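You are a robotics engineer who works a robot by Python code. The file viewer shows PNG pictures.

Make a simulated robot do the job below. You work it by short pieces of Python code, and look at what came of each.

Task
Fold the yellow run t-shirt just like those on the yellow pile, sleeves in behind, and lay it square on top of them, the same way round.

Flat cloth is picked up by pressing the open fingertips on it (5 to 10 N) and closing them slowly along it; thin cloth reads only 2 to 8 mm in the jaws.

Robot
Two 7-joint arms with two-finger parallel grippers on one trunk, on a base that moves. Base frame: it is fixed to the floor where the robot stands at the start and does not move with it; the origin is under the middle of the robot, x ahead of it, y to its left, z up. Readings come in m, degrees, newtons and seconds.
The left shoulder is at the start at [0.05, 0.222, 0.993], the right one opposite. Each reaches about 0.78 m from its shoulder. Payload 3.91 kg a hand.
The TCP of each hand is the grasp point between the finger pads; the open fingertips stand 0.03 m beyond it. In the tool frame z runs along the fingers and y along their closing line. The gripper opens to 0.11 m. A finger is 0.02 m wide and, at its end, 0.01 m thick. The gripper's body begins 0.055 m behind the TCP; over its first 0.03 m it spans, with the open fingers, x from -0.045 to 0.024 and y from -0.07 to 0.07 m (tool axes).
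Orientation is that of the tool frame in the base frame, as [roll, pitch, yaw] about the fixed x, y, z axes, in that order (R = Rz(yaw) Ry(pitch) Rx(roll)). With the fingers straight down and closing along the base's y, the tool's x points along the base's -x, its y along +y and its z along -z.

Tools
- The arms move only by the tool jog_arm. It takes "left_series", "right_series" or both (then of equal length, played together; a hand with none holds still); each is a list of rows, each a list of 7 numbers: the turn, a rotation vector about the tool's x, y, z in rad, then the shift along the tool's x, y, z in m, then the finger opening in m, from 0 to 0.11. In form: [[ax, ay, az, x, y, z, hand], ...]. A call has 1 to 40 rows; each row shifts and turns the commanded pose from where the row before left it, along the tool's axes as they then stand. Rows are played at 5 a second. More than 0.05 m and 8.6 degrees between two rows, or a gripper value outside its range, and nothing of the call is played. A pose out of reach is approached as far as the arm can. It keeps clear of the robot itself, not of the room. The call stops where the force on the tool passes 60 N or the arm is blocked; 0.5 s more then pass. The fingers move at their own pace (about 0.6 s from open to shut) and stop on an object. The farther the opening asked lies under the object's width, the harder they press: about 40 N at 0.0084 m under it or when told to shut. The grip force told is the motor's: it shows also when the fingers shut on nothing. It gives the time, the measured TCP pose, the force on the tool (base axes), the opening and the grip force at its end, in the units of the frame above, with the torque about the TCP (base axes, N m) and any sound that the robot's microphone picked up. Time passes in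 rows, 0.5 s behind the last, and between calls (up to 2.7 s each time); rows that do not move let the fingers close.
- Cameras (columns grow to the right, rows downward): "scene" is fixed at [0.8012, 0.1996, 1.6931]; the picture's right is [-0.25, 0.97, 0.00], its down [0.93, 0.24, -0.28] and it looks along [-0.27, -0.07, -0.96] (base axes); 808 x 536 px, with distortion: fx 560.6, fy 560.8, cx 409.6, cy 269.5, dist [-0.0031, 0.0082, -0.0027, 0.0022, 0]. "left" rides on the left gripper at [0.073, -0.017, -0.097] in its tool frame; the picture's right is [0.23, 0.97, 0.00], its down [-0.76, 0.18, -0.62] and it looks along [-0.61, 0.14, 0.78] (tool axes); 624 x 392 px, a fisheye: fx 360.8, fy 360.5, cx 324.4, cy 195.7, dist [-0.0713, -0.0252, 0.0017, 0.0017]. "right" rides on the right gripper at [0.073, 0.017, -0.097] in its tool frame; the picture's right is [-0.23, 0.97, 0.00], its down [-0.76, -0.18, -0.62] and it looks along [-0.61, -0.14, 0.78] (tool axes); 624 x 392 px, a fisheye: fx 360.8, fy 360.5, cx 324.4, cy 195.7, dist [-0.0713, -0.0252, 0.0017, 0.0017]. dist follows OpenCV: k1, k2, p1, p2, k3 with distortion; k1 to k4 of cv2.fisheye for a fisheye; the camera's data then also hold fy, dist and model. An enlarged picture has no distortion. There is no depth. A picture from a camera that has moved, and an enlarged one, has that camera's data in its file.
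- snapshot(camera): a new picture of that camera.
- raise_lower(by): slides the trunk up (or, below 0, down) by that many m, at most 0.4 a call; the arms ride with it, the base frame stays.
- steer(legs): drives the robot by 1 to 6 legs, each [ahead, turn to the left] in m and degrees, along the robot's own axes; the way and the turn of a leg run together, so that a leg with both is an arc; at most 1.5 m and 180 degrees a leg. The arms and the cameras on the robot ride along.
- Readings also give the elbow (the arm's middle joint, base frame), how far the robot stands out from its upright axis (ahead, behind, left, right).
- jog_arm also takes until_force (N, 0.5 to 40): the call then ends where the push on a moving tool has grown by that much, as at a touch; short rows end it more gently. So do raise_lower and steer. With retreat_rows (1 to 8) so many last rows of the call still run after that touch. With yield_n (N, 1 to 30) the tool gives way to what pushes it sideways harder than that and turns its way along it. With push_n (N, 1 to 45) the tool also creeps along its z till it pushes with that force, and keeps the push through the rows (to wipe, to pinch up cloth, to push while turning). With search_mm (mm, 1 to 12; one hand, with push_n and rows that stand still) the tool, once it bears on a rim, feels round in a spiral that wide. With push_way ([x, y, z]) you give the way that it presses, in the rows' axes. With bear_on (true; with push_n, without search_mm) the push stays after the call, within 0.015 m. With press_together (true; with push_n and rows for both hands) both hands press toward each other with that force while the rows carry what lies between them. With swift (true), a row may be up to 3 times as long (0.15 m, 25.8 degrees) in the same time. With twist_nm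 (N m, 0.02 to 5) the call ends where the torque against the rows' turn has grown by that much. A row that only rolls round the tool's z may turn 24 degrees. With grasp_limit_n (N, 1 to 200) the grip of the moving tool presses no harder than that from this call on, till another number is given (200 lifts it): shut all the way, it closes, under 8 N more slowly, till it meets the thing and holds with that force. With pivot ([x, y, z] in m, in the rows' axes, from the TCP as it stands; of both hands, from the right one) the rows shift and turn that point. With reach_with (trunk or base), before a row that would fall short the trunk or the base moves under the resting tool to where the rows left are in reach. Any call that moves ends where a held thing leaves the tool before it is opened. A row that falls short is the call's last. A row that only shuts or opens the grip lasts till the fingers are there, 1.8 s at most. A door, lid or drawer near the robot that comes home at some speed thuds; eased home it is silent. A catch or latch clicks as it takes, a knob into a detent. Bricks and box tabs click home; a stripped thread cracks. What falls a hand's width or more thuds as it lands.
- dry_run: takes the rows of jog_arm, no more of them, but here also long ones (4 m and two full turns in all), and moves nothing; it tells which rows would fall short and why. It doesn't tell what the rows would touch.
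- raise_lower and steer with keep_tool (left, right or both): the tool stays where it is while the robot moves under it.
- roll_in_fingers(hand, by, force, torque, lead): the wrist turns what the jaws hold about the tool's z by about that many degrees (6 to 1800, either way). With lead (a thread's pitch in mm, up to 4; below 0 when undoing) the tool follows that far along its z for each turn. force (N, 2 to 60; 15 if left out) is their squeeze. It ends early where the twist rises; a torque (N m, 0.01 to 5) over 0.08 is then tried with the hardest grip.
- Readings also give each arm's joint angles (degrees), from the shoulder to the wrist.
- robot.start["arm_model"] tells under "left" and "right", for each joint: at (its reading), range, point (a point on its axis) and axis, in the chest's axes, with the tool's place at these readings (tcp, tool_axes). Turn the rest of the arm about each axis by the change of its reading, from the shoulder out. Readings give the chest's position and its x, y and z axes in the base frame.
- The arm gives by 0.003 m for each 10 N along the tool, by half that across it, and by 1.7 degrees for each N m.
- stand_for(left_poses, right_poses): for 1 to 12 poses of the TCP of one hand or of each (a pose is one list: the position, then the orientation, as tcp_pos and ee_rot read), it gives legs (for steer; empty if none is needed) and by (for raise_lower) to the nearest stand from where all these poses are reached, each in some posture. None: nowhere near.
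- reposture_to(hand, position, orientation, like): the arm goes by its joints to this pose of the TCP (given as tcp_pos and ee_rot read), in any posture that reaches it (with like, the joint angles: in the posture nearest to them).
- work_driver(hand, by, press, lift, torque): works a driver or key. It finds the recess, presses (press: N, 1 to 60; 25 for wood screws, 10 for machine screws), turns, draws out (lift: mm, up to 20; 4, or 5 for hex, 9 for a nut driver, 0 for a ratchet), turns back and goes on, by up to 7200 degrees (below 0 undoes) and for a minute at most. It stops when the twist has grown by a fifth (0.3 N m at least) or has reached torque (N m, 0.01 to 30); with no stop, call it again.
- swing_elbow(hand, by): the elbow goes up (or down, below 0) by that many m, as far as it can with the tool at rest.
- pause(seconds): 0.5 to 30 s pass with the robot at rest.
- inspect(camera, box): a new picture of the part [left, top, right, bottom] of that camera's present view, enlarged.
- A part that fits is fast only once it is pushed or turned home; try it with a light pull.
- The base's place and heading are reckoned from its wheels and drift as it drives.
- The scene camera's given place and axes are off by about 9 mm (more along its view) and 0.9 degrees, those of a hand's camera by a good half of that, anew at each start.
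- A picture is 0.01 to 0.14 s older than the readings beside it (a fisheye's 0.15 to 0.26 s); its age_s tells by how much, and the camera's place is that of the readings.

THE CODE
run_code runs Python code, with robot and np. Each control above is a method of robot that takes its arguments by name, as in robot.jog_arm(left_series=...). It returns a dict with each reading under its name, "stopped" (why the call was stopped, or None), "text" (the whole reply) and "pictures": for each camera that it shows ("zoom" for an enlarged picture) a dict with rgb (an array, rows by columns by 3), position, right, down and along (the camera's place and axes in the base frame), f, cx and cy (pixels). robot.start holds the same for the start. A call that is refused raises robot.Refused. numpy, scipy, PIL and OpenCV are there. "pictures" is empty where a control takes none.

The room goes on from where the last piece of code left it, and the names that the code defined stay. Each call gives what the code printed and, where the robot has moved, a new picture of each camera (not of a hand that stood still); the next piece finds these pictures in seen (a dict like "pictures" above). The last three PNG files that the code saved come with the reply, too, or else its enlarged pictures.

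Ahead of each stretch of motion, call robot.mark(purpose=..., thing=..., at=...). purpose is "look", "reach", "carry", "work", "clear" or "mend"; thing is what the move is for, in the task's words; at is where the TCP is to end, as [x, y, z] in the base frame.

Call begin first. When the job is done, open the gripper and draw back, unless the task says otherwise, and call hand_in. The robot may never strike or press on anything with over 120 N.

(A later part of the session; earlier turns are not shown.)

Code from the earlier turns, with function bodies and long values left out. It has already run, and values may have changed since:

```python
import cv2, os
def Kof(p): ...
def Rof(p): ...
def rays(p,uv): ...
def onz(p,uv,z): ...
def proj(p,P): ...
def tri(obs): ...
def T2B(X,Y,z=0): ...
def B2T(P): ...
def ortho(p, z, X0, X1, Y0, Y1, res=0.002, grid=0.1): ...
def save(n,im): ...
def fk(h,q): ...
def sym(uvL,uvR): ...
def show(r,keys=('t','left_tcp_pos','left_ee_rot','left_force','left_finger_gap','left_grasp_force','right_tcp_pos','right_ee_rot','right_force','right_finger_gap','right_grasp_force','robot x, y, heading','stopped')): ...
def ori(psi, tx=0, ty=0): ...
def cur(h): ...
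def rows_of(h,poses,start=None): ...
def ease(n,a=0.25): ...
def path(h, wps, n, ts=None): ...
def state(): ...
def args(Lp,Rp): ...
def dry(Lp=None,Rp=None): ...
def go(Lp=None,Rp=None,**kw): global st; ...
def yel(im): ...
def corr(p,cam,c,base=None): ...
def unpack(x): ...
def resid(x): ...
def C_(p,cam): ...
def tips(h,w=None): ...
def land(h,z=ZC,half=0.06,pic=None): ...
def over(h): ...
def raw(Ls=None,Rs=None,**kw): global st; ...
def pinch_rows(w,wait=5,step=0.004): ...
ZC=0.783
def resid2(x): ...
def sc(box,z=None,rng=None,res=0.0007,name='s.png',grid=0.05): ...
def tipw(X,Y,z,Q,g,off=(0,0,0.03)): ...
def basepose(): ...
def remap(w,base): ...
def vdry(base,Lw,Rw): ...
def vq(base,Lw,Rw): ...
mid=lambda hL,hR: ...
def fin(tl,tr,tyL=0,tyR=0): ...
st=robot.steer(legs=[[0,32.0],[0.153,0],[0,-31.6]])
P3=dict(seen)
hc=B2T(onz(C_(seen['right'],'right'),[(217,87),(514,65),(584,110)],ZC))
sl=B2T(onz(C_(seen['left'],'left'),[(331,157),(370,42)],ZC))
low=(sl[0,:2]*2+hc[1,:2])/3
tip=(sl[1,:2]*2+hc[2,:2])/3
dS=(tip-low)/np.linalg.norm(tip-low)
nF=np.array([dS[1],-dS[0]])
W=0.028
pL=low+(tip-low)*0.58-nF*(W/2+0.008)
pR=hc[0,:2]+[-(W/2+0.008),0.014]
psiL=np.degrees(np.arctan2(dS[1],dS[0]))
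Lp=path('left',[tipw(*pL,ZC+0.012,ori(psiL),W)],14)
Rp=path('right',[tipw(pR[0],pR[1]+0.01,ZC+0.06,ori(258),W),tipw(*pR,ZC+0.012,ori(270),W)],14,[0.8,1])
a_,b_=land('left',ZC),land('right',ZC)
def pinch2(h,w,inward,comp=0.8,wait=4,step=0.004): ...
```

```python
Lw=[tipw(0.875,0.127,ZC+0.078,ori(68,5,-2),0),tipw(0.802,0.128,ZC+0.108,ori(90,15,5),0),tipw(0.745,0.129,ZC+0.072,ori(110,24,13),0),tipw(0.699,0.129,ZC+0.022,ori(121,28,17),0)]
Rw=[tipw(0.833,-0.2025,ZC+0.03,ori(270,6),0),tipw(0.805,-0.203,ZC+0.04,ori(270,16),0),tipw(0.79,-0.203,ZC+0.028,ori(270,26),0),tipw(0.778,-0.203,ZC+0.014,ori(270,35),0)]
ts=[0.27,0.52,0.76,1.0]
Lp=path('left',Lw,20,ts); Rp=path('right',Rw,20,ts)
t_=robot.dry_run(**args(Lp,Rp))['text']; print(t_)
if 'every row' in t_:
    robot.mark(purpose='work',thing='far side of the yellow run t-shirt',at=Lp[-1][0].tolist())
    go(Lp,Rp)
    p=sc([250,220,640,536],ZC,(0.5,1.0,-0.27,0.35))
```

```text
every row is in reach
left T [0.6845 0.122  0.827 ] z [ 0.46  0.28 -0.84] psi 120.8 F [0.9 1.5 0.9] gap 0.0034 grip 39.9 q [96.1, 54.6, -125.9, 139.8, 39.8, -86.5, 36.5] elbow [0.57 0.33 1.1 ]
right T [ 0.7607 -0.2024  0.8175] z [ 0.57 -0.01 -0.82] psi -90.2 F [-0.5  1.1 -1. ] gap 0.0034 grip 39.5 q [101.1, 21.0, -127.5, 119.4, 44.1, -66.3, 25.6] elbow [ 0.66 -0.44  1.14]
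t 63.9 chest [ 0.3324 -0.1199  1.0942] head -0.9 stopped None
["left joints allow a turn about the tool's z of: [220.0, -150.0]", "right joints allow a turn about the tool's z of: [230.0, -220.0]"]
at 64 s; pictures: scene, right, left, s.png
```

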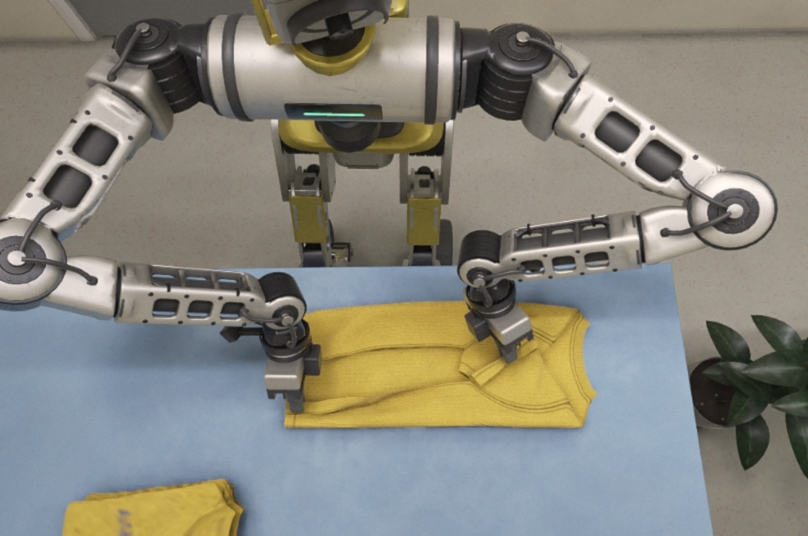

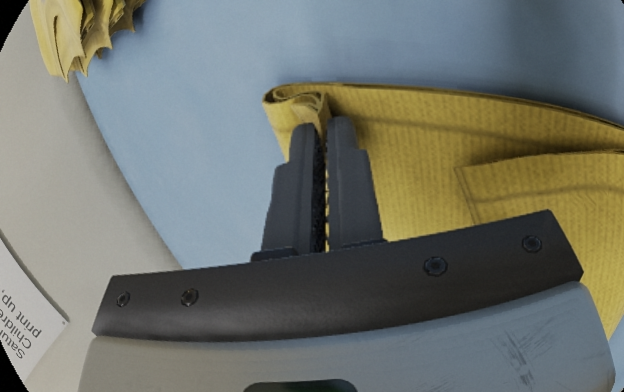

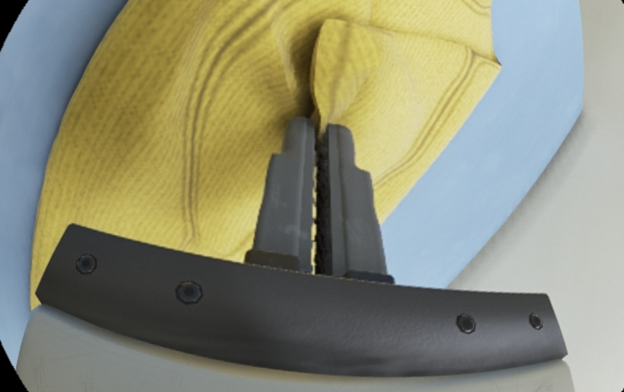

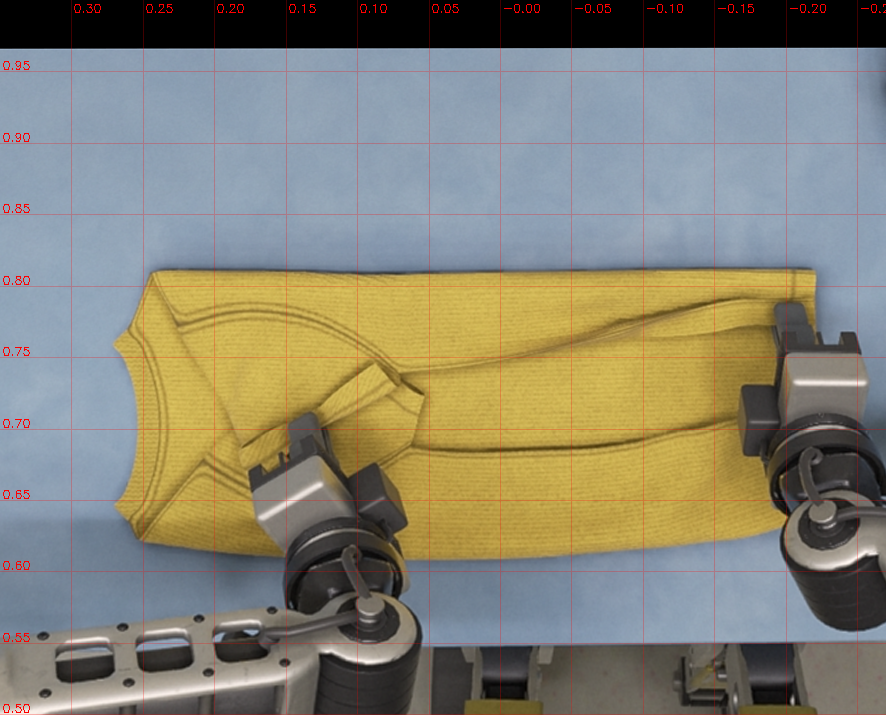

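```python
Lw=[tipw(0.682,0.130,ZC+0.021,ori(121,26,16),0),tipw(0.688,0.133,ZC+0.022,ori(121,14,8),0.022),tipw(0.688,0.133,ZC+0.014,ori(121,-4,-2),0.022),tipw(0.632,0.103,ZC+0.014,ori(121,-8,-5),0.022),tipw(0.625,0.12,ZC+0.07,ori(135,0,0),0.028)]
Rw=[tipw(0.767,-0.203,ZC+0.014,ori(270,33),0),tipw(0.772,-0.203,ZC+0.017,ori(270,16),0.022),tipw(0.772,-0.203,ZC+0.0105,ori(270,-6),0.022),tipw(0.722,-0.203,ZC+0.0105,ori(270,-10),0.022),tipw(0.725,-0.18,ZC+0.07,ori(284,0),0.028)]
ts=[0.14,0.32,0.5,0.8,1.0]
Lp=path('left',Lw,24,ts); Rp=path('right',Rw,24,ts)
def snapgap(Pp):
    out=[];last=0.0
    for P,Q,g in Pp:
        if g<0.012: g=0.0
        if abs(g-last)<0.004: g=last
        out.append((P,Q,g)); last=g
    return out
Lp,Rp=snapgap(Lp),snapgap(Rp)
t_=robot.dry_run(**args(Lp,Rp))['text']; print(t_)
if 'every row' in t_:
    robot.mark(purpose='work',thing='far side of the yellow run t-shirt',at=Lp[-1][0].tolist())
    go(Lp,Rp)
    p=sc([250,220,640,536],ZC,(0.5,1.0,-0.27,0.35))
```

```text
every row is in reach
left T [0.625  0.121  0.8835] z [-0. -0. -1.] psi 135.1 F [-0.1  0.5  0.7] gap 0.0244 grip 0.0 q [108.9, 71.5, -116.0, 139.3, 88.1, -80.1, 22.5] elbow [0.5  0.38 1.12]
right T [ 0.7249 -0.1801  0.8833] z [ 0.   -0.01 -1.  ] psi -76.0 F [-0.1  1.  -1.2] gap 0.0244 grip 0.1 q [107.7, 21.6, -114.4, 106.4, 101.5, -69.2, -25.8] elbow [ 0.65 -0.44  1.17]
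t 69.3 chest [ 0.3325 -0.12    1.0948] head -0.9 stopped None
["left joints allow a turn about the tool's z of: [190.0, -150.0]", "right joints allow a turn about the tool's z of: [220.0, -140.0]"]
at 69 s; pictures: scene, right, left, s.png
```

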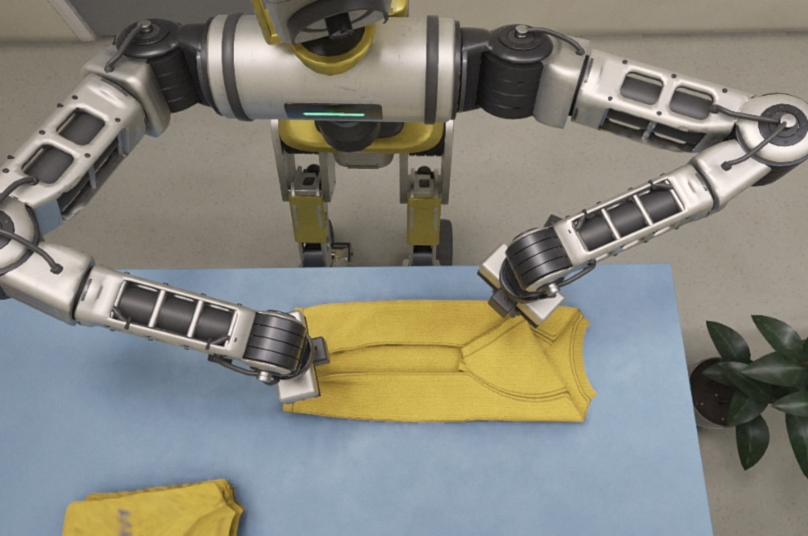

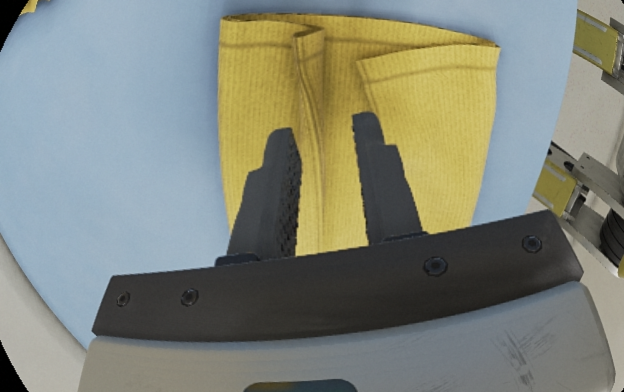

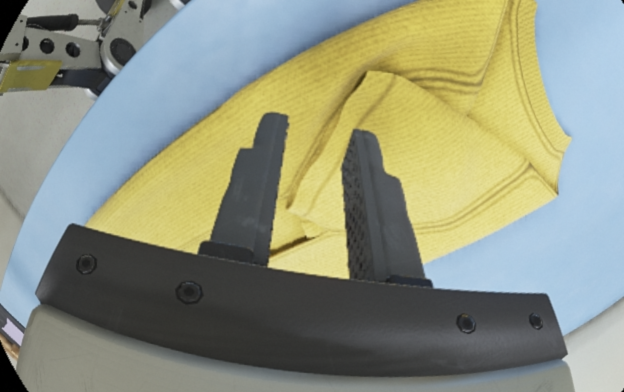

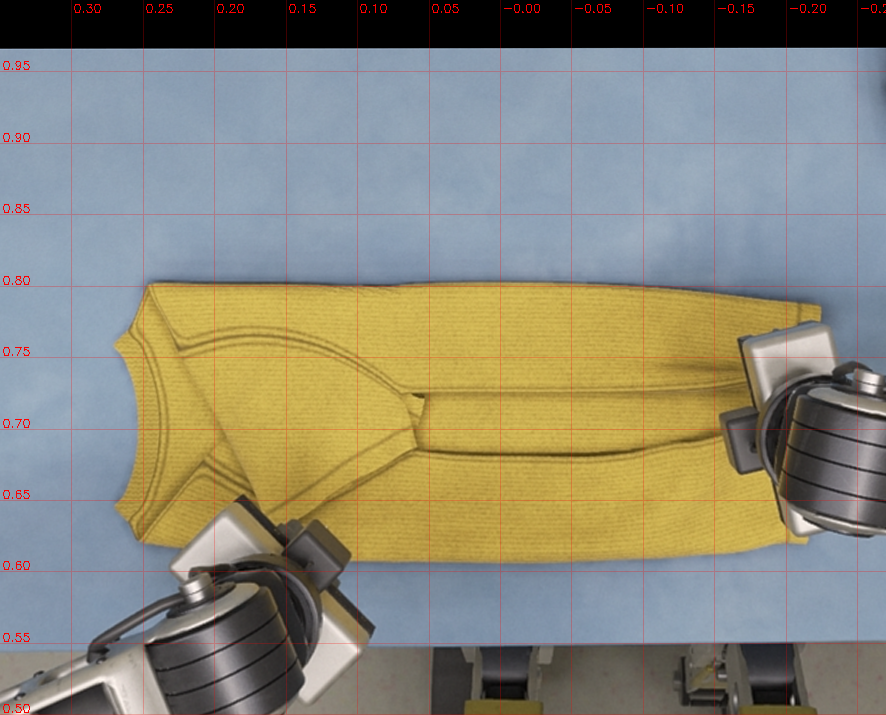

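```python
im=P3['right']['rgb'][105:290,25:250]; save('a.png',cv2.resize(im,None,fx=4,fy=4,interpolation=cv2.INTER_CUBIC))
r=robot.inspect(camera='scene',box=[170,465,260,536]); save('b.png',r['pictures']['zoom']['rgb'])
r=robot.inspect(camera='scene',box=[540,290,620,440]); save('c.png',ortho(C_(r['pictures']['zoom'],'scene'),ZC+0.003,0.59,0.83,0.16,0.3,0.0003,0.02))
```

```text
at 69 s; pictures: a.png, b.png, c.png
```

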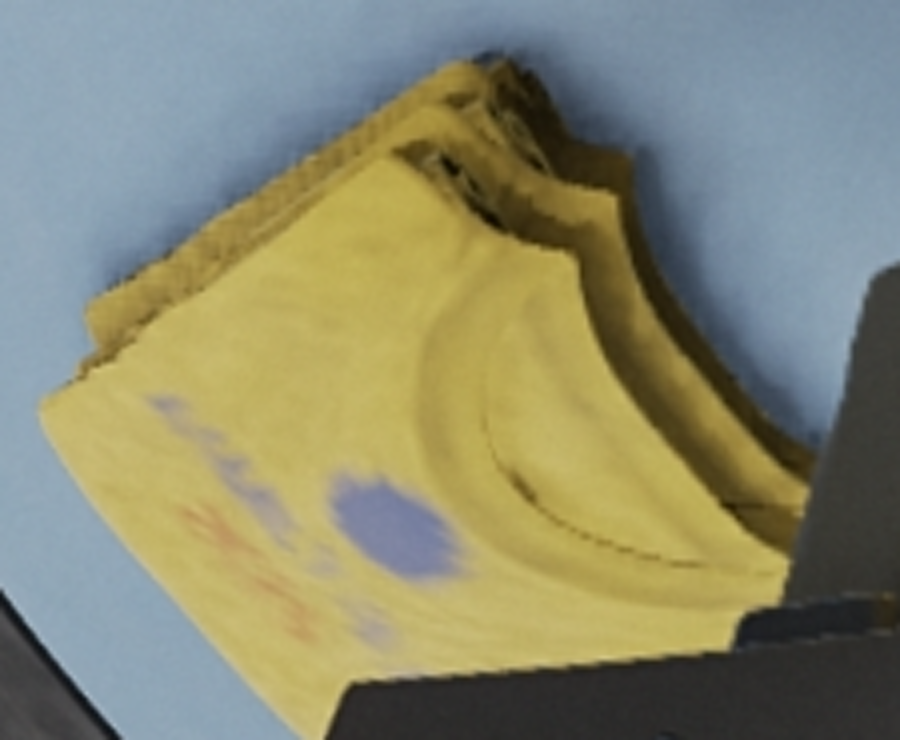

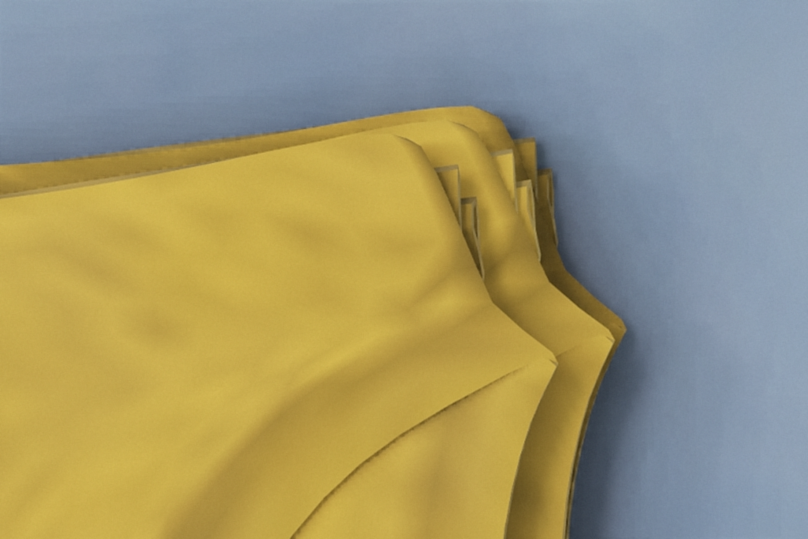

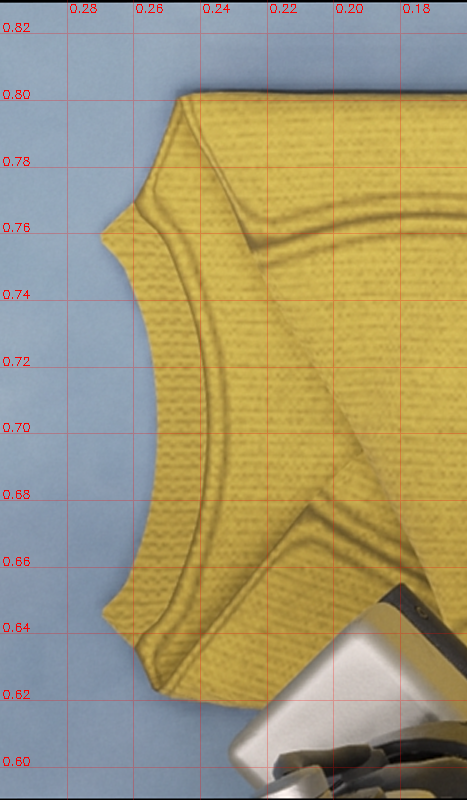

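```python
r=robot.inspect(camera='right',box=[200,0,520,150]); save('c.png',ortho(C_(r['pictures']['zoom'],'right'),ZC+0.003,0.59,0.83,-0.25,-0.12,0.0003,0.02))
XN,XF=0.633,0.776
A_L=[tipw(XN,-0.1,ZC+0.06,ori(170),0.026),tipw(XN,-0.196,ZC,ori(180),0.026),tipw(XN,-0.11,ZC+0.12,ori(180),0),tipw(XN,0.0,ZC+0.185,ori(180),0)]
A_R=[tipw(XF+0.01,-0.2,ZC+0.06,ori(330),0.026),tipw(XF,-0.2,ZC,ori(360),0.026),tipw(XF,-0.11,ZC+0.12,ori(360),0),tipw(XF,0.0,ZC+0.185,ori(360),0)]
X_,Y_,h_,z_=basepose()
print([(h,vq((X_,Y_,h),A_L,A_R)) for h in (h_,8,15)])
for yp in (0.0,0.04):
  B_L=[tipw(XN,yp+0.1,ZC+0.185,ori(170),0),tipw(XN,yp,ZC+0.185,ori(180),0),tipw(XN,0.12,ZC+0.12,ori(180,0,-5),0),tipw(XN,0.195,ZC+0.025,ori(180,0,-10),0),tipw(XN,0.27,ZC+0.015,ori(180,0,10),0),tipw(XN,0.235,ZC,ori(180),0)]
  B_R=[tipw(XF,yp,ZC+0.185,ori(330),0),tipw(XF,yp,ZC+0.185,ori(360),0),tipw(XF,0.12,ZC+0.12,ori(360,0,-5),0),tipw(XF,0.195,ZC+0.025,ori(360,0,-10),0),tipw(XF,0.27,ZC+0.015,ori(360,0,10),0),tipw(0.788,0.232,ZC,ori(360),0)]
  print(yp,[(h,vq((X_,Y_,h),B_L,B_R)) for h in (35,40,45,50)])
```

```text
[(np.float64(-0.8776028273593681), 'ok'), (8, 'ok'), (15, 'ok')]
0.0 [(35, 'ok'), (40, 'ok'), (45, 'ok'), (50, 'ok')]
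0.04 [(35, 'ok'), (40, 'ok'), (45, 'ok'), (50, 'ok')]
at 69 s; pictures: scene, c.png
```

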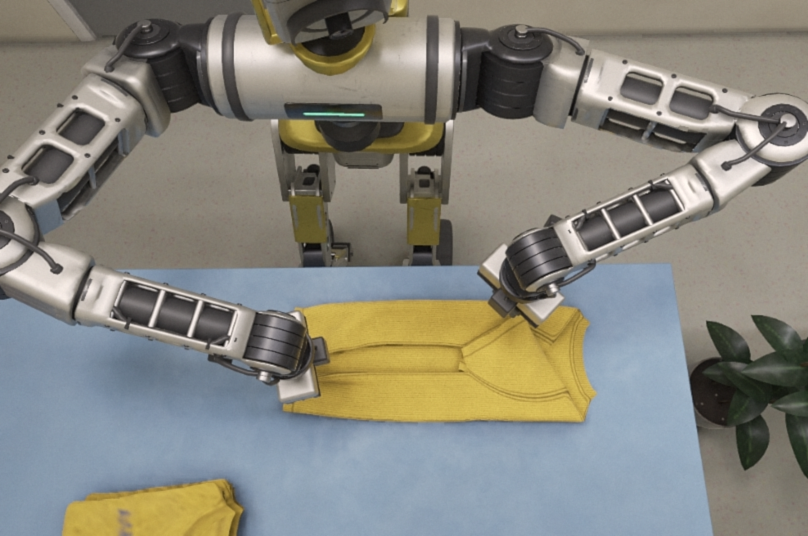

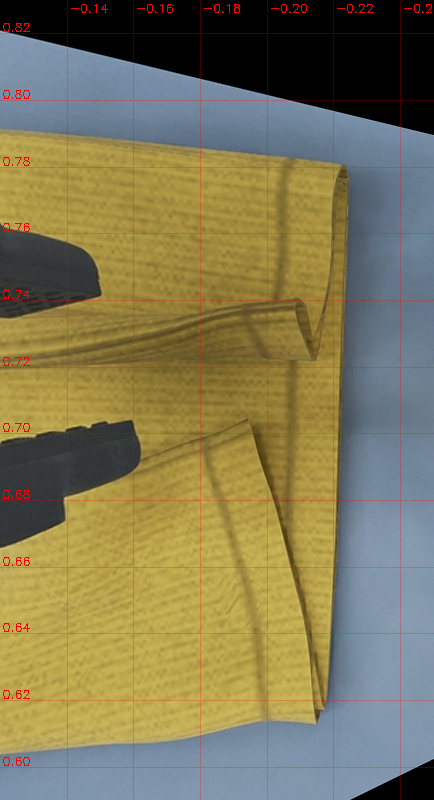

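```python
XN,XF=0.632,0.772
A_L=[tipw(XN,-0.1,ZC+0.06,ori(170),0.026),tipw(XN,-0.196,ZC,ori(180),0.026),tipw(XN,-0.11,ZC+0.12,ori(180),0),tipw(XN,0.0,ZC+0.185,ori(180),0)]
A_R=[tipw(XF+0.01,-0.2,ZC+0.06,ori(330),0.026),tipw(XF,-0.202,ZC,ori(360),0.026),tipw(XF,-0.11,ZC+0.12,ori(360),0),tipw(XF,0.0,ZC+0.185,ori(360),0)]
print([(h,vq((X_,Y_,h),A_L,A_R)) for h in (h_,20,25,30,35)])
print([(h,vq((X_,Y_,h),B_L,B_R)) for h in (20,25,28,30,33)])
```

```text
[(np.float64(-0.8776028273593681), 'ok'), (20, 'ok'), (25, 'ok'), (30, 'L:2: joint 2 at its 0.028'), (35, 'L:2: joint 2 at its 0.059')]
[(20, 'R:4: joint 2 at its 0.08'), (25, 'R:4: joint 2 at its 0.048'), (28, 'R:4: joint 2 at its 0.03'), (30, 'R:4: joint 2 at its 0.018'), (33, 'R:5: joint 2 at its 0.017')]
at 69 s; pictures: scene
```

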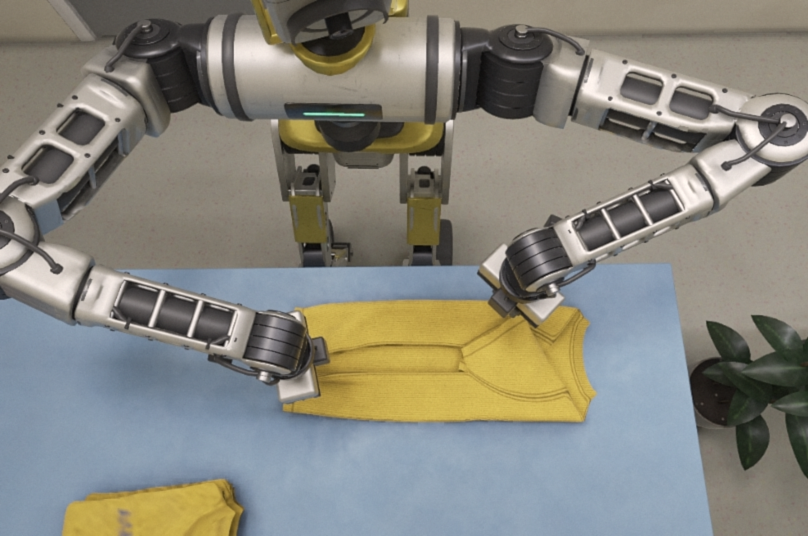

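```python
W=0.026
Lp=path('left',[tipw(XN-0.004,-0.12,ZC+0.06,ori(172),W),tipw(XN,-0.196,ZC+0.018,ori(180),W)],15,[0.72,1])
Rp=path('right',[tipw(XF+0.006,-0.2,ZC+0.06,ori(340),W),tipw(XF,-0.202,ZC+0.018,ori(360),W)],15,[0.72,1])
Lp=[(P,Q,W) for P,Q,g in Lp]; Rp=[(P,Q,W) for P,Q,g in Rp]
dry(Lp,Rp)
robot.mark(purpose='reach',thing='hem corners of the yellow run t-shirt',at=T2B(XN,-0.196,0.815).tolist())
go(Lp,Rp)
a_,b_=land('left',ZC+0.004),land('right',ZC+0.004); save('l.png',np.hstack([a_[:500,:500],b_[:500,:500]]))
```

```text
left_series 15 max step 0.0275 4.0
right_series 15 max step 0.0129 6.0
every row is in reach
left T [ 0.6312 -0.1965  0.8302] z [-0. -0. -1.] psi -180.0 F [-0.   1.   0.2] gap 0.0244 grip 0.0 q [94.1, -1.0, -107.7, 103.6, 90.0, -71.8, 104.7] elbow [0.68 0.07 1.11]
right T [ 0.7723 -0.2014  0.8307] z [-0.01  0.   -1.  ] psi -0.2 F [0.6 1.2 0.5] gap 0.0244 grip 0.0 q [97.0, 22.9, -113.2, 95.0, 95.3, -69.3, -111.0] elbow [ 0.66 -0.45  1.12]
t 72.7 chest [ 0.3324 -0.1199  1.0952] head -0.9 stopped None
["left joints allow a turn about the tool's z of: [270.0, -80.0]", "right joints allow a turn about the tool's z of: [290.0, -60.0]"]
at 73 s; pictures: scene, right, left, l.png
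```

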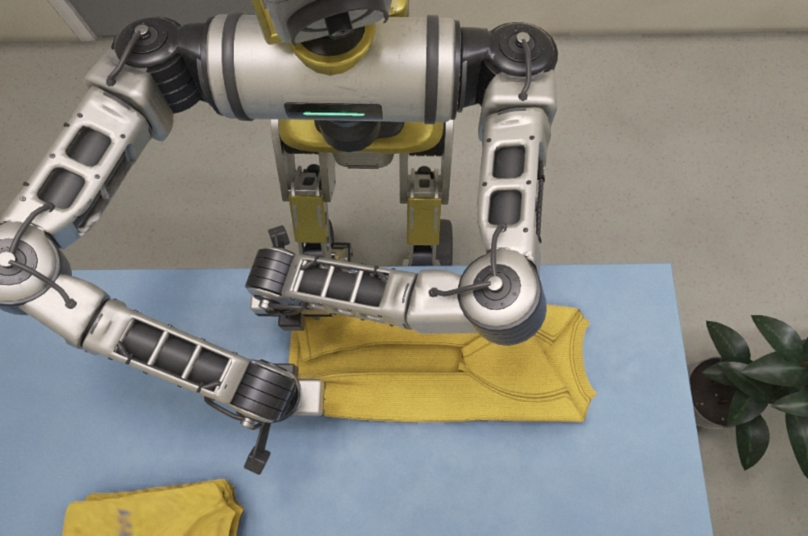

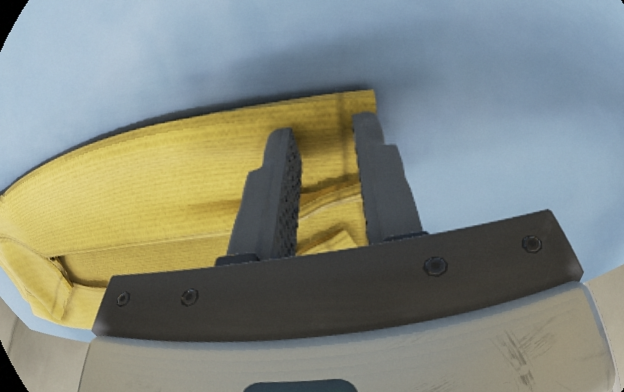

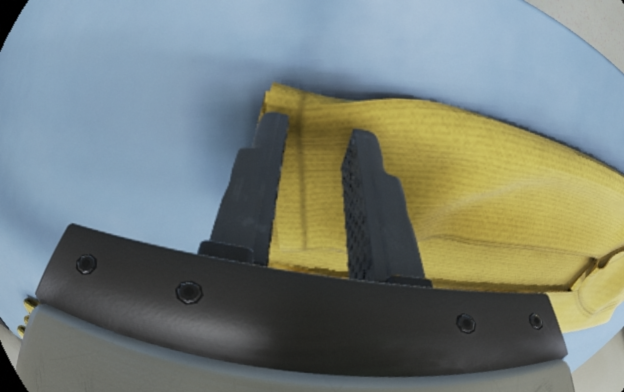

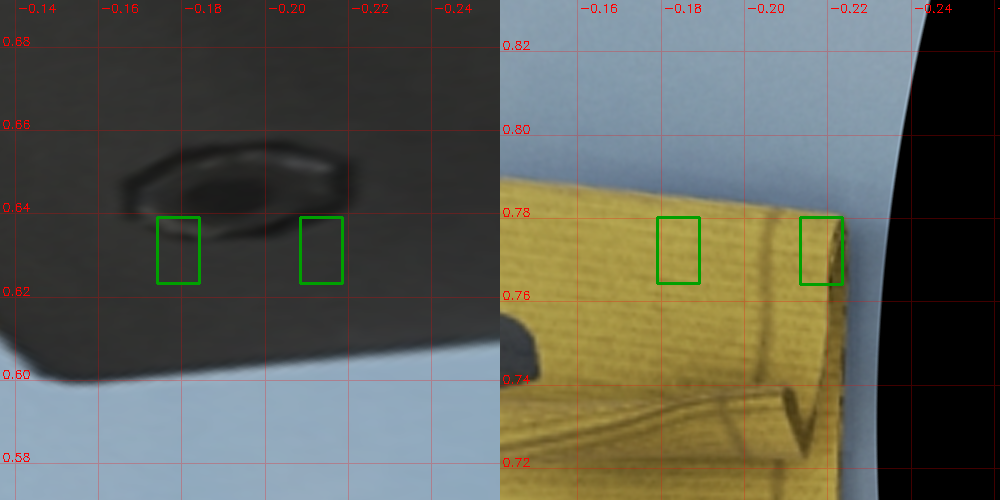

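```python
go(path('left',[tipw(XN,-0.195,ZC+0.005,ori(180),W)],2),path('right',[tipw(XF-0.001,-0.201,ZC+0.005,ori(360),W)],2))
robot.mark(purpose='work',thing='hem corners of the yellow run t-shirt',at=T2B(XN,-0.19,0.815).tolist())
raw(pinch2('left',W,(0,1)),pinch2('right',W,(0,1)),push_n=8);
```

```text
left T [ 0.6329 -0.1951  0.8179] z [-0. -0. -1.] psi -180.0 F [-0.6  0.6  2. ] gap 0.0244 grip 0.0 q [93.3, -1.2, -109.6, 102.9, 89.0, -70.0, 104.5] elbow [0.68 0.07 1.11]
right T [ 0.7708 -0.2012  0.8187] z [ 0.  0. -1.] psi 0.2 F [-0.1  0.7  2.4] gap 0.0244 grip 0.0 q [95.7, 22.7, -114.0, 95.1, 93.4, -67.8, -110.5] elbow [ 0.66 -0.45  1.12]
t 73.6 chest [ 0.3323 -0.1199  1.0961] head -0.9 stopped None
["left joints allow a turn about the tool's z of: [270.0, -60.0]", "right joints allow a turn about the tool's z of: [290.0, -60.0]"]
left T [ 0.6319 -0.1875  0.8141] z [ 0.01 -0.   -1.  ] psi 179.8 F [ 0.8 -0.1  7.5] gap 0.0015 grip 39.7 q [93.1, -0.1, -110.3, 104.5, 87.6, -69.6, 105.1] elbow [0.68 0.08 1.1 ]
right T [ 0.7711 -0.193   0.8148] z [ 0.01  0.   -1.  ] psi 0.1 F [-0.6 -1.5  8.2] gap 0.0063 grip 6.4 q [94.7, 21.4, -113.6, 93.9, 93.0, -67.7, -109.9] elbow [ 0.66 -0.44  1.11]
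t 80.9 chest [ 0.3316 -0.1199  1.0961] head -0.9 stopped None
[]
at 81 s; pictures: scene, right, left
```

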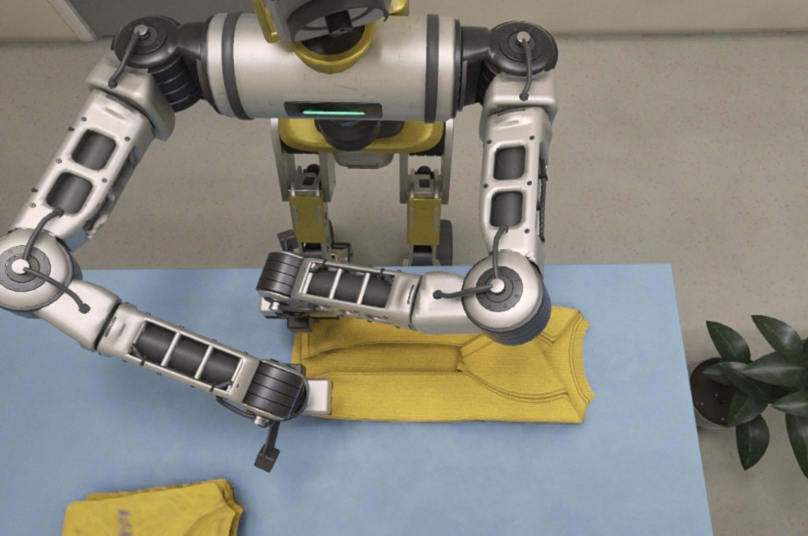

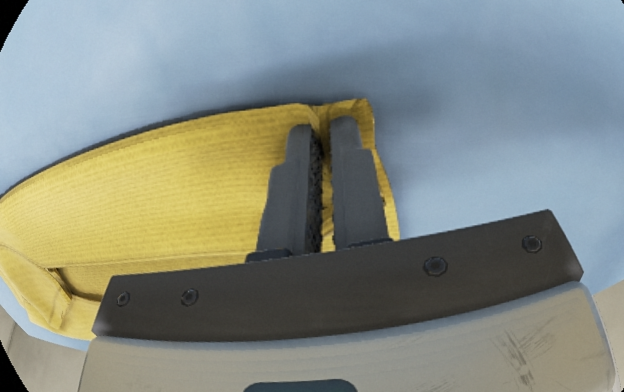

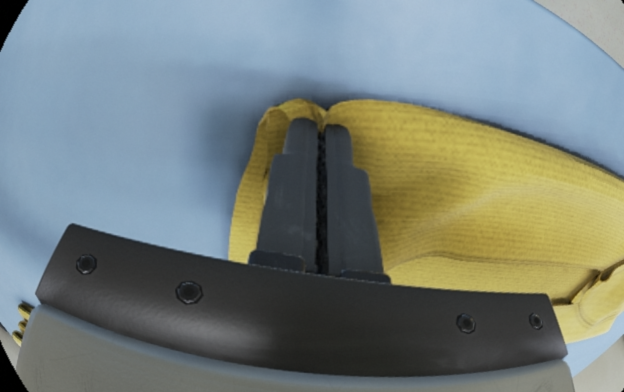

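```python
robot.mark(purpose='work',thing='hem of the yellow run t-shirt',at=T2B(XN,-0.16,0.86).tolist())
go(path('left',[tipw(XN,-0.168,ZC+0.045,ori(180),0)],5),path('right',[tipw(XF-0.001,-0.173,ZC+0.045,ori(360),0)],5));
```

```text
left T [ 0.6329 -0.1666  0.8552] z [-0.01  0.   -1.  ] psi 179.8 F [ 0.2 -0.1  0.2] gap 0.0015 grip 40.1 q [97.4, 5.3, -106.1, 110.0, 92.0, -73.0, 104.0] elbow [0.68 0.11 1.13]
right T [ 0.7703 -0.1724  0.8544] z [-0.01  0.   -1.  ] psi 0.2 F [ 0.2 -0.6 -1.6] gap 0.0035 grip 40.2 q [97.8, 19.1, -109.7, 93.4, 97.1, -72.7, -109.3] elbow [ 0.66 -0.43  1.13]
t 82.3 chest [ 0.3325 -0.12    1.096 ] head -0.9 stopped None
["left joints allow a turn about the tool's z of: [270.0, -70.0]", "right joints allow a turn about the tool's z of: [300.0, -60.0]"]
at 82 s; pictures: scene, right, left
```

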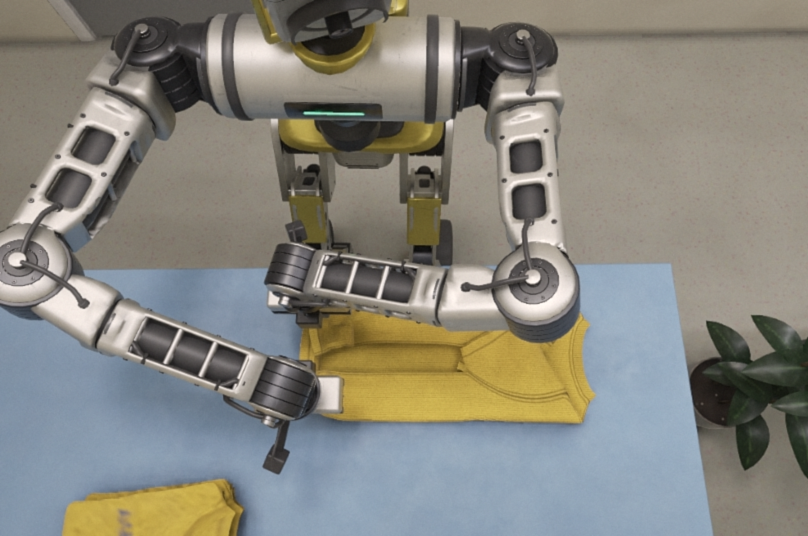

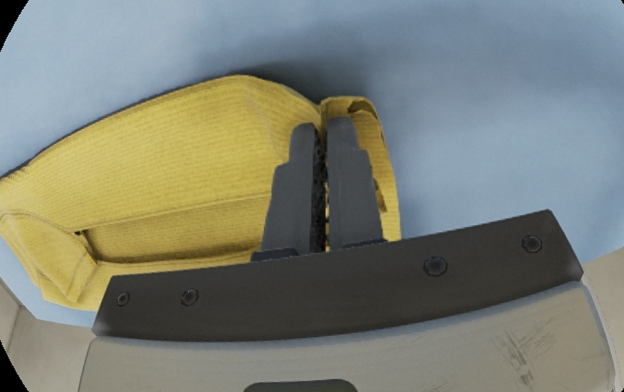

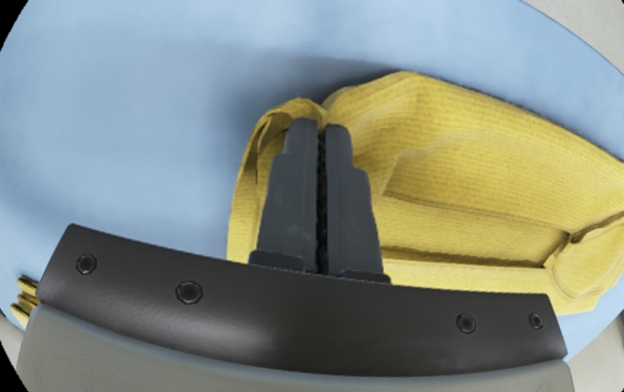

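```python
Lp=path('left',[tipw(XN,-0.10,ZC+0.125,ori(180),0),tipw(XN,0.0,ZC+0.18,ori(180),0)],11)
Rp=path('right',[tipw(XF-0.001,-0.105,ZC+0.125,ori(360),0),tipw(XF-0.001,-0.005,ZC+0.18,ori(360),0)],11)
t_=robot.dry_run(**args(Lp,Rp))['text']; print(t_)
if 'every row' in t_:
    robot.mark(purpose='work',thing='hem of the yellow run t-shirt',at=Lp[-1][0].tolist())
    go(Lp,Rp)
    if st['stopped'] is None and st['left_finger_gap']>0.0008:
        st=robot.steer(legs=[[0,43]],keep_tool='both'); state(); print(st['text'][-400:])
```

```text
every row is in reach
left T [ 0.6307 -0.0002  0.9931] z [-0.  0. -1.] psi -179.8 F [ 0.  -0.3  0. ] gap 0.0015 grip 39.8 q [113.8, 43.0, -94.4, 130.8, 111.1, -87.9, 87.8] elbow [0.6  0.29 1.19]
right T [ 0.7711 -0.0054  0.993 ] z [ 0.  0. -1.] psi -0.2 F [ 0.4 -0.4 -1. ] gap 0.0035 grip 40.0 q [107.7, -11.1, -97.4, 61.3, 110.3, -89.0, -109.6] elbow [ 0.66 -0.27  1.18]
t 85.2 chest [ 0.3324 -0.12    1.0951] head -0.9 stopped None
["left joints allow a turn about the tool's z of: [260.0, -110.0]", "right joints allow a turn about the tool's z of: [270.0, -60.0]"]
left T [ 0.6311 -0.0011  0.9922] z [ 0.    0.01 -1.  ] psi 179.9 F [-0.8  0.3  0.4] gap 0.0015 grip 39.8 q [108.1, -5.2, -88.9, 94.5, 107.7, -88.3, 57.5] elbow [0.46 0.23 1.19]
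right T [ 0.7716 -0.0057  0.9925] z [ 0. -0. -1.] psi -0.3 F [-0.9  1.1  1.2] gap 0.0035 grip 39.7 q [118.2, 50.9, -107.4, 111.3, 107.9, -88.4, -80.3] elbow [ 0.8  -0.29  1.18]
t 92.1 chest [ 0.3325 -0.1198  1.0937] head 41.8 stopped None
05]
right_finger_gap: 0.0035
right_grasp_force: 39.7
right_joint angles: [118.2, 50.9, -107.4, 111.3, 107.9, -88.4, -80.3]
right_elbow: [0.848, -0.072, 1.184]
trunk travel left (down, up): [-0.336, 0.147]
robot x, y, heading: [0.3515, -0.0267, 57.1]
stands out: [0.47, 0.29, 0.29, 0.51]
chest position: [0.3523, -0.028, 1.0937]
chest axes: [[0.541, 0.841, 0.0], [-0.841, 0.541, 0.0], [0.0, 0.0, 1.0]]
at 92 s; pictures: scene, right, left
```

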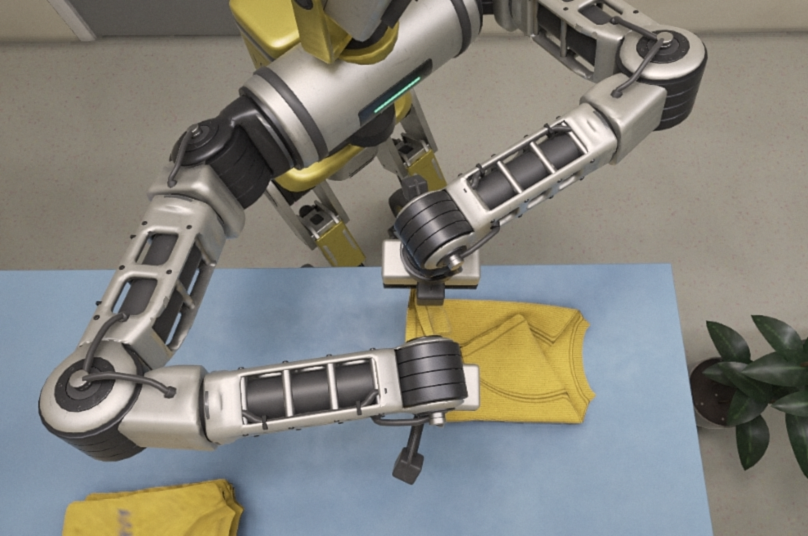

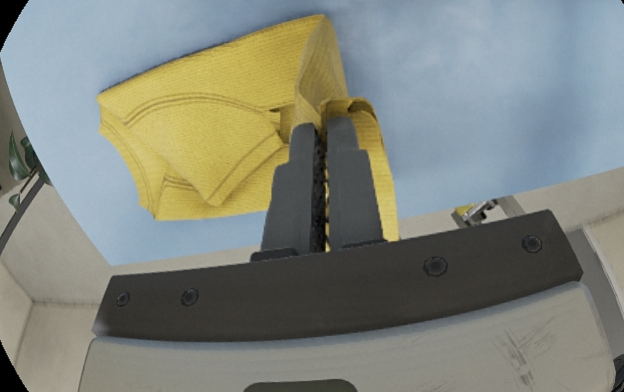

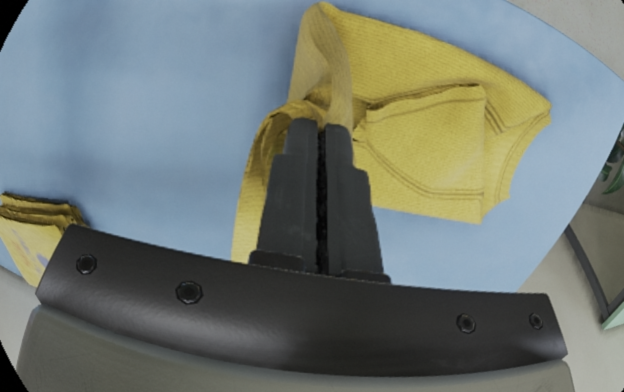

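```python
Lp=path('left',[tipw(XN+0.004,0.11,ZC+0.125,ori(180,0,-6),0),tipw(XN+0.008,0.215,ZC+0.028,ori(180,0,-14),0)],14)
Rp=path('right',[tipw(XF+0.004,0.106,ZC+0.125,ori(360,0,-6),0),tipw(XF+0.008,0.211,ZC+0.028,ori(360,0,-14),0)],14)
t_=robot.dry_run(**args(Lp,Rp))['text']; print(t_)
if 'every row' in t_:
    robot.mark(purpose='work',thing='hem of the yellow run t-shirt',at=Lp[-1][0].tolist())
    go(Lp,Rp)
    p=sc([380,260,640,460],ZC+0.01,(0.55,0.86,-0.05,0.33),0.0005)
```

```text
every row is in reach
left T [0.6398 0.2226 0.8401] z [-0.   -0.24 -0.97] psi -179.9 F [ 0.3  0.6 -0.4] gap 0.0015 grip 40.0 q [85.1, 23.1, -96.1, 83.0, 100.0, -77.5, 16.1] elbow [0.36 0.34 1.07]
right T [0.7804 0.2183 0.8401] z [-0.   -0.24 -0.97] psi -0.1 F [-1.8 -0.4  0.3] gap 0.0035 grip 40.0 q [86.5, -11.4, -110.9, 20.8, 103.9, -93.2, -106.4] elbow [ 0.68 -0.    1.07]
t 95.7 chest [ 0.3324 -0.1199  1.0942] head 41.8 stopped None
["left joints allow a turn about the tool's z of: [180.0, -160.0]", "right joints allow a turn about the tool's z of: [280.0, -60.0]"]
at 96 s; pictures: scene, right, left, s.png
```

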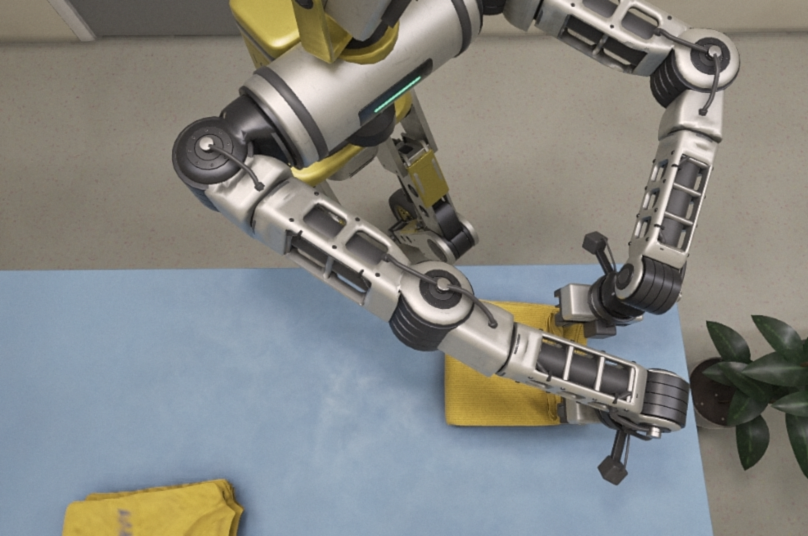

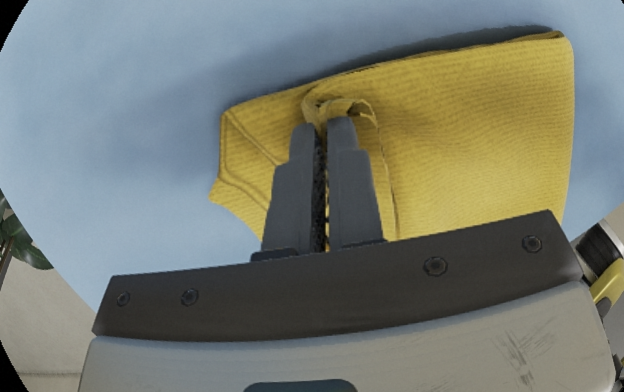

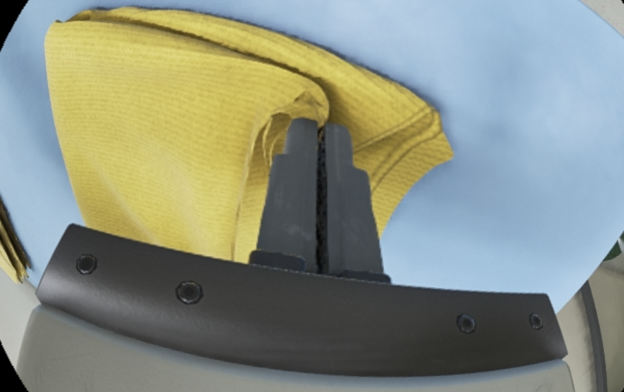

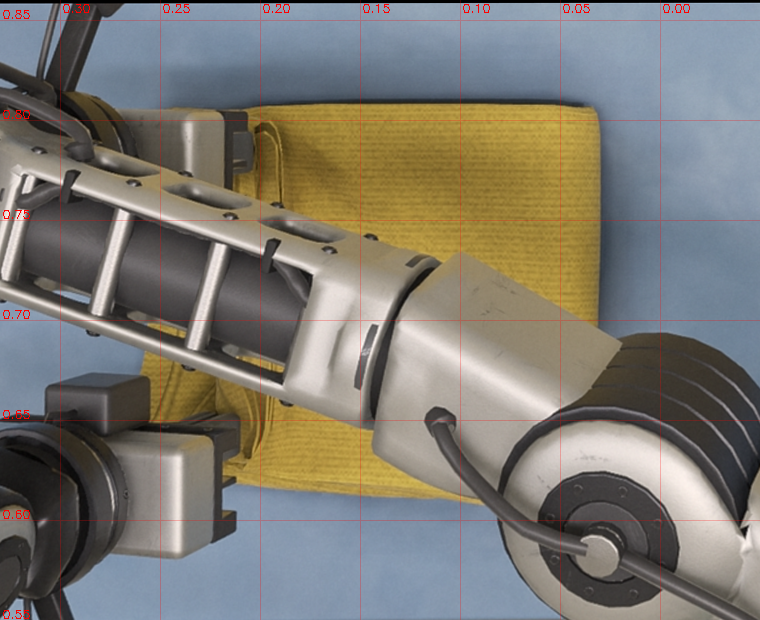

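```python
def rel(X,dy,psi):
    return [tipw(X,0.240+dy,ZC+0.026,ori(psi,0,-5),0),tipw(X,0.232+dy,ZC+0.028,ori(psi,0,0),0.022),tipw(X,0.232+dy,ZC+0.017,ori(psi,0,6),0.022),tipw(X,0.295+dy,ZC+0.012,ori(psi,0,14),0.022),tipw(X,0.28+dy,ZC+0.075,ori(psi,0,12),0.03)]
ts=[0.16,0.32,0.46,0.8,1.0]
Lp=snapgap(path('left',rel(XN+0.008,0.003,180),22,ts)); Rp=snapgap(path('right',rel(XF+0.008,0,360),22,ts))
t_=robot.dry_run(**args(Lp,Rp))['text']; print(t_)
if 'every row' in t_:
    robot.mark(purpose='work',thing='hem of the yellow run t-shirt',at=Lp[-1][0].tolist())
    go(Lp,Rp)
    p=sc([380,260,640,460],ZC+0.01,(0.55,0.86,-0.05,0.33),0.0005)
```

```text
every row is in reach
left T [0.6406 0.276  0.8878] z [ 0.    0.21 -0.98] psi 179.8 F [-1.1  0.3  0.5] gap 0.0272 grip 0.0 q [98.0, 20.7, -104.5, 88.2, 87.1, -83.6, 25.3] elbow [0.37 0.33 1.13]
right T [0.7797 0.2736 0.8879] z [ 0.    0.21 -0.98] psi -0.1 F [-0.7  0.3 -1.2] gap 0.0266 grip 0.0 q [95.1, 2.4, -107.3, 47.5, 106.4, -69.2, -95.2] elbow [ 0.74 -0.05  1.11]
t 100.7 chest [ 0.3325 -0.12    1.0925] head 41.8 stopped None
["left joints allow a turn about the tool's z of: [190.0, -150.0]", "right joints allow a turn about the tool's z of: [280.0, -70.0]"]
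at 101 s; pictures: scene, right, left, s.png
```

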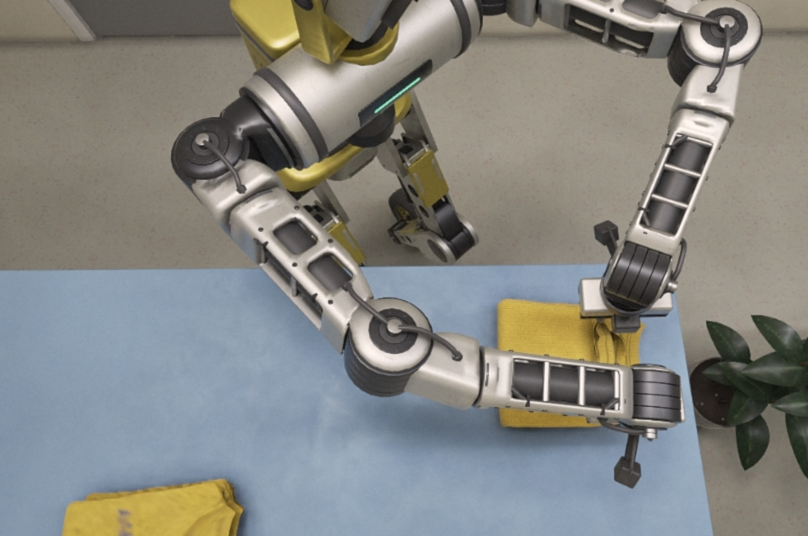

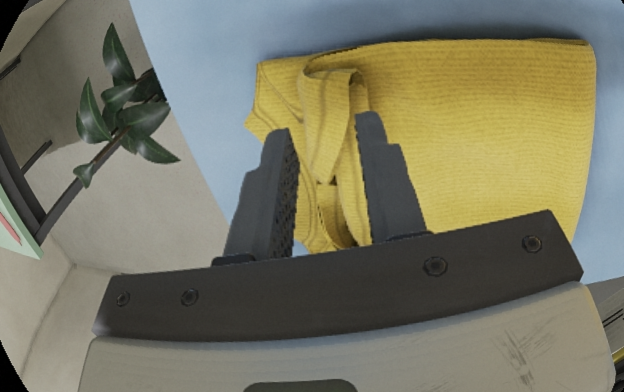

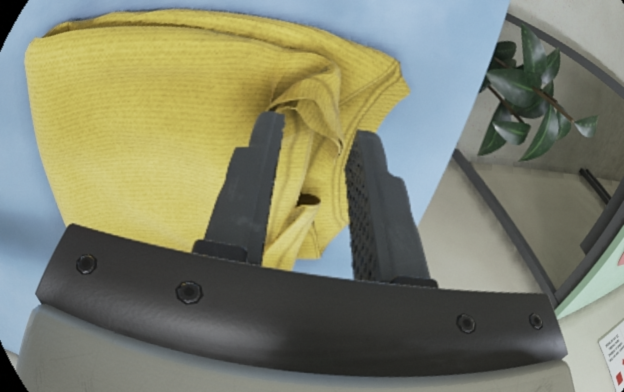

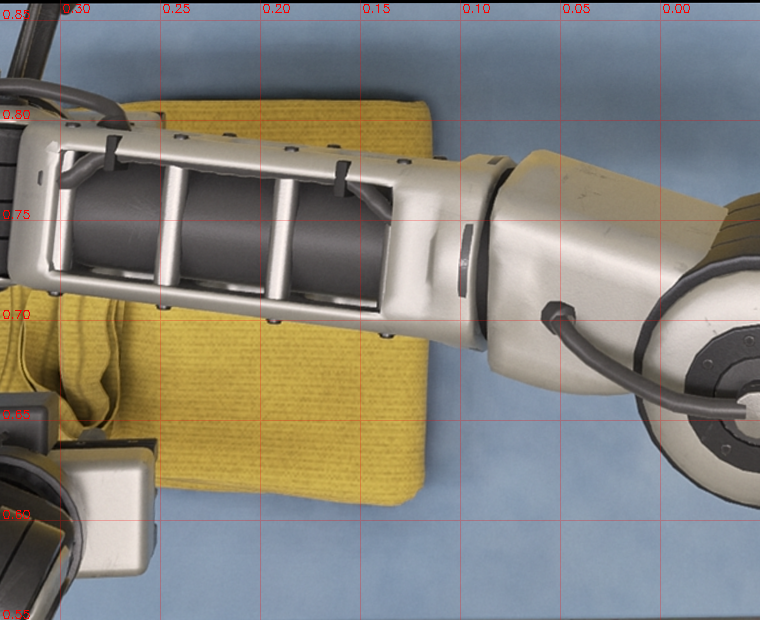

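```python
r=robot.inspect(camera='left',box=[170,0,430,280]); save('a.png',r['pictures']['zoom']['rgb'])
r=robot.inspect(camera='right',box=[220,20,480,270]); save('b.png',r['pictures']['zoom']['rgb'])
save('c.png',np.hstack([ortho(C_(seen[h],h),ZC+0.005,0.58,0.84,0.08,0.38,0.0005,0.05) for h in ('left','right')]))
```

```text
at 101 s; pictures: a.png, b.png, c.png
```

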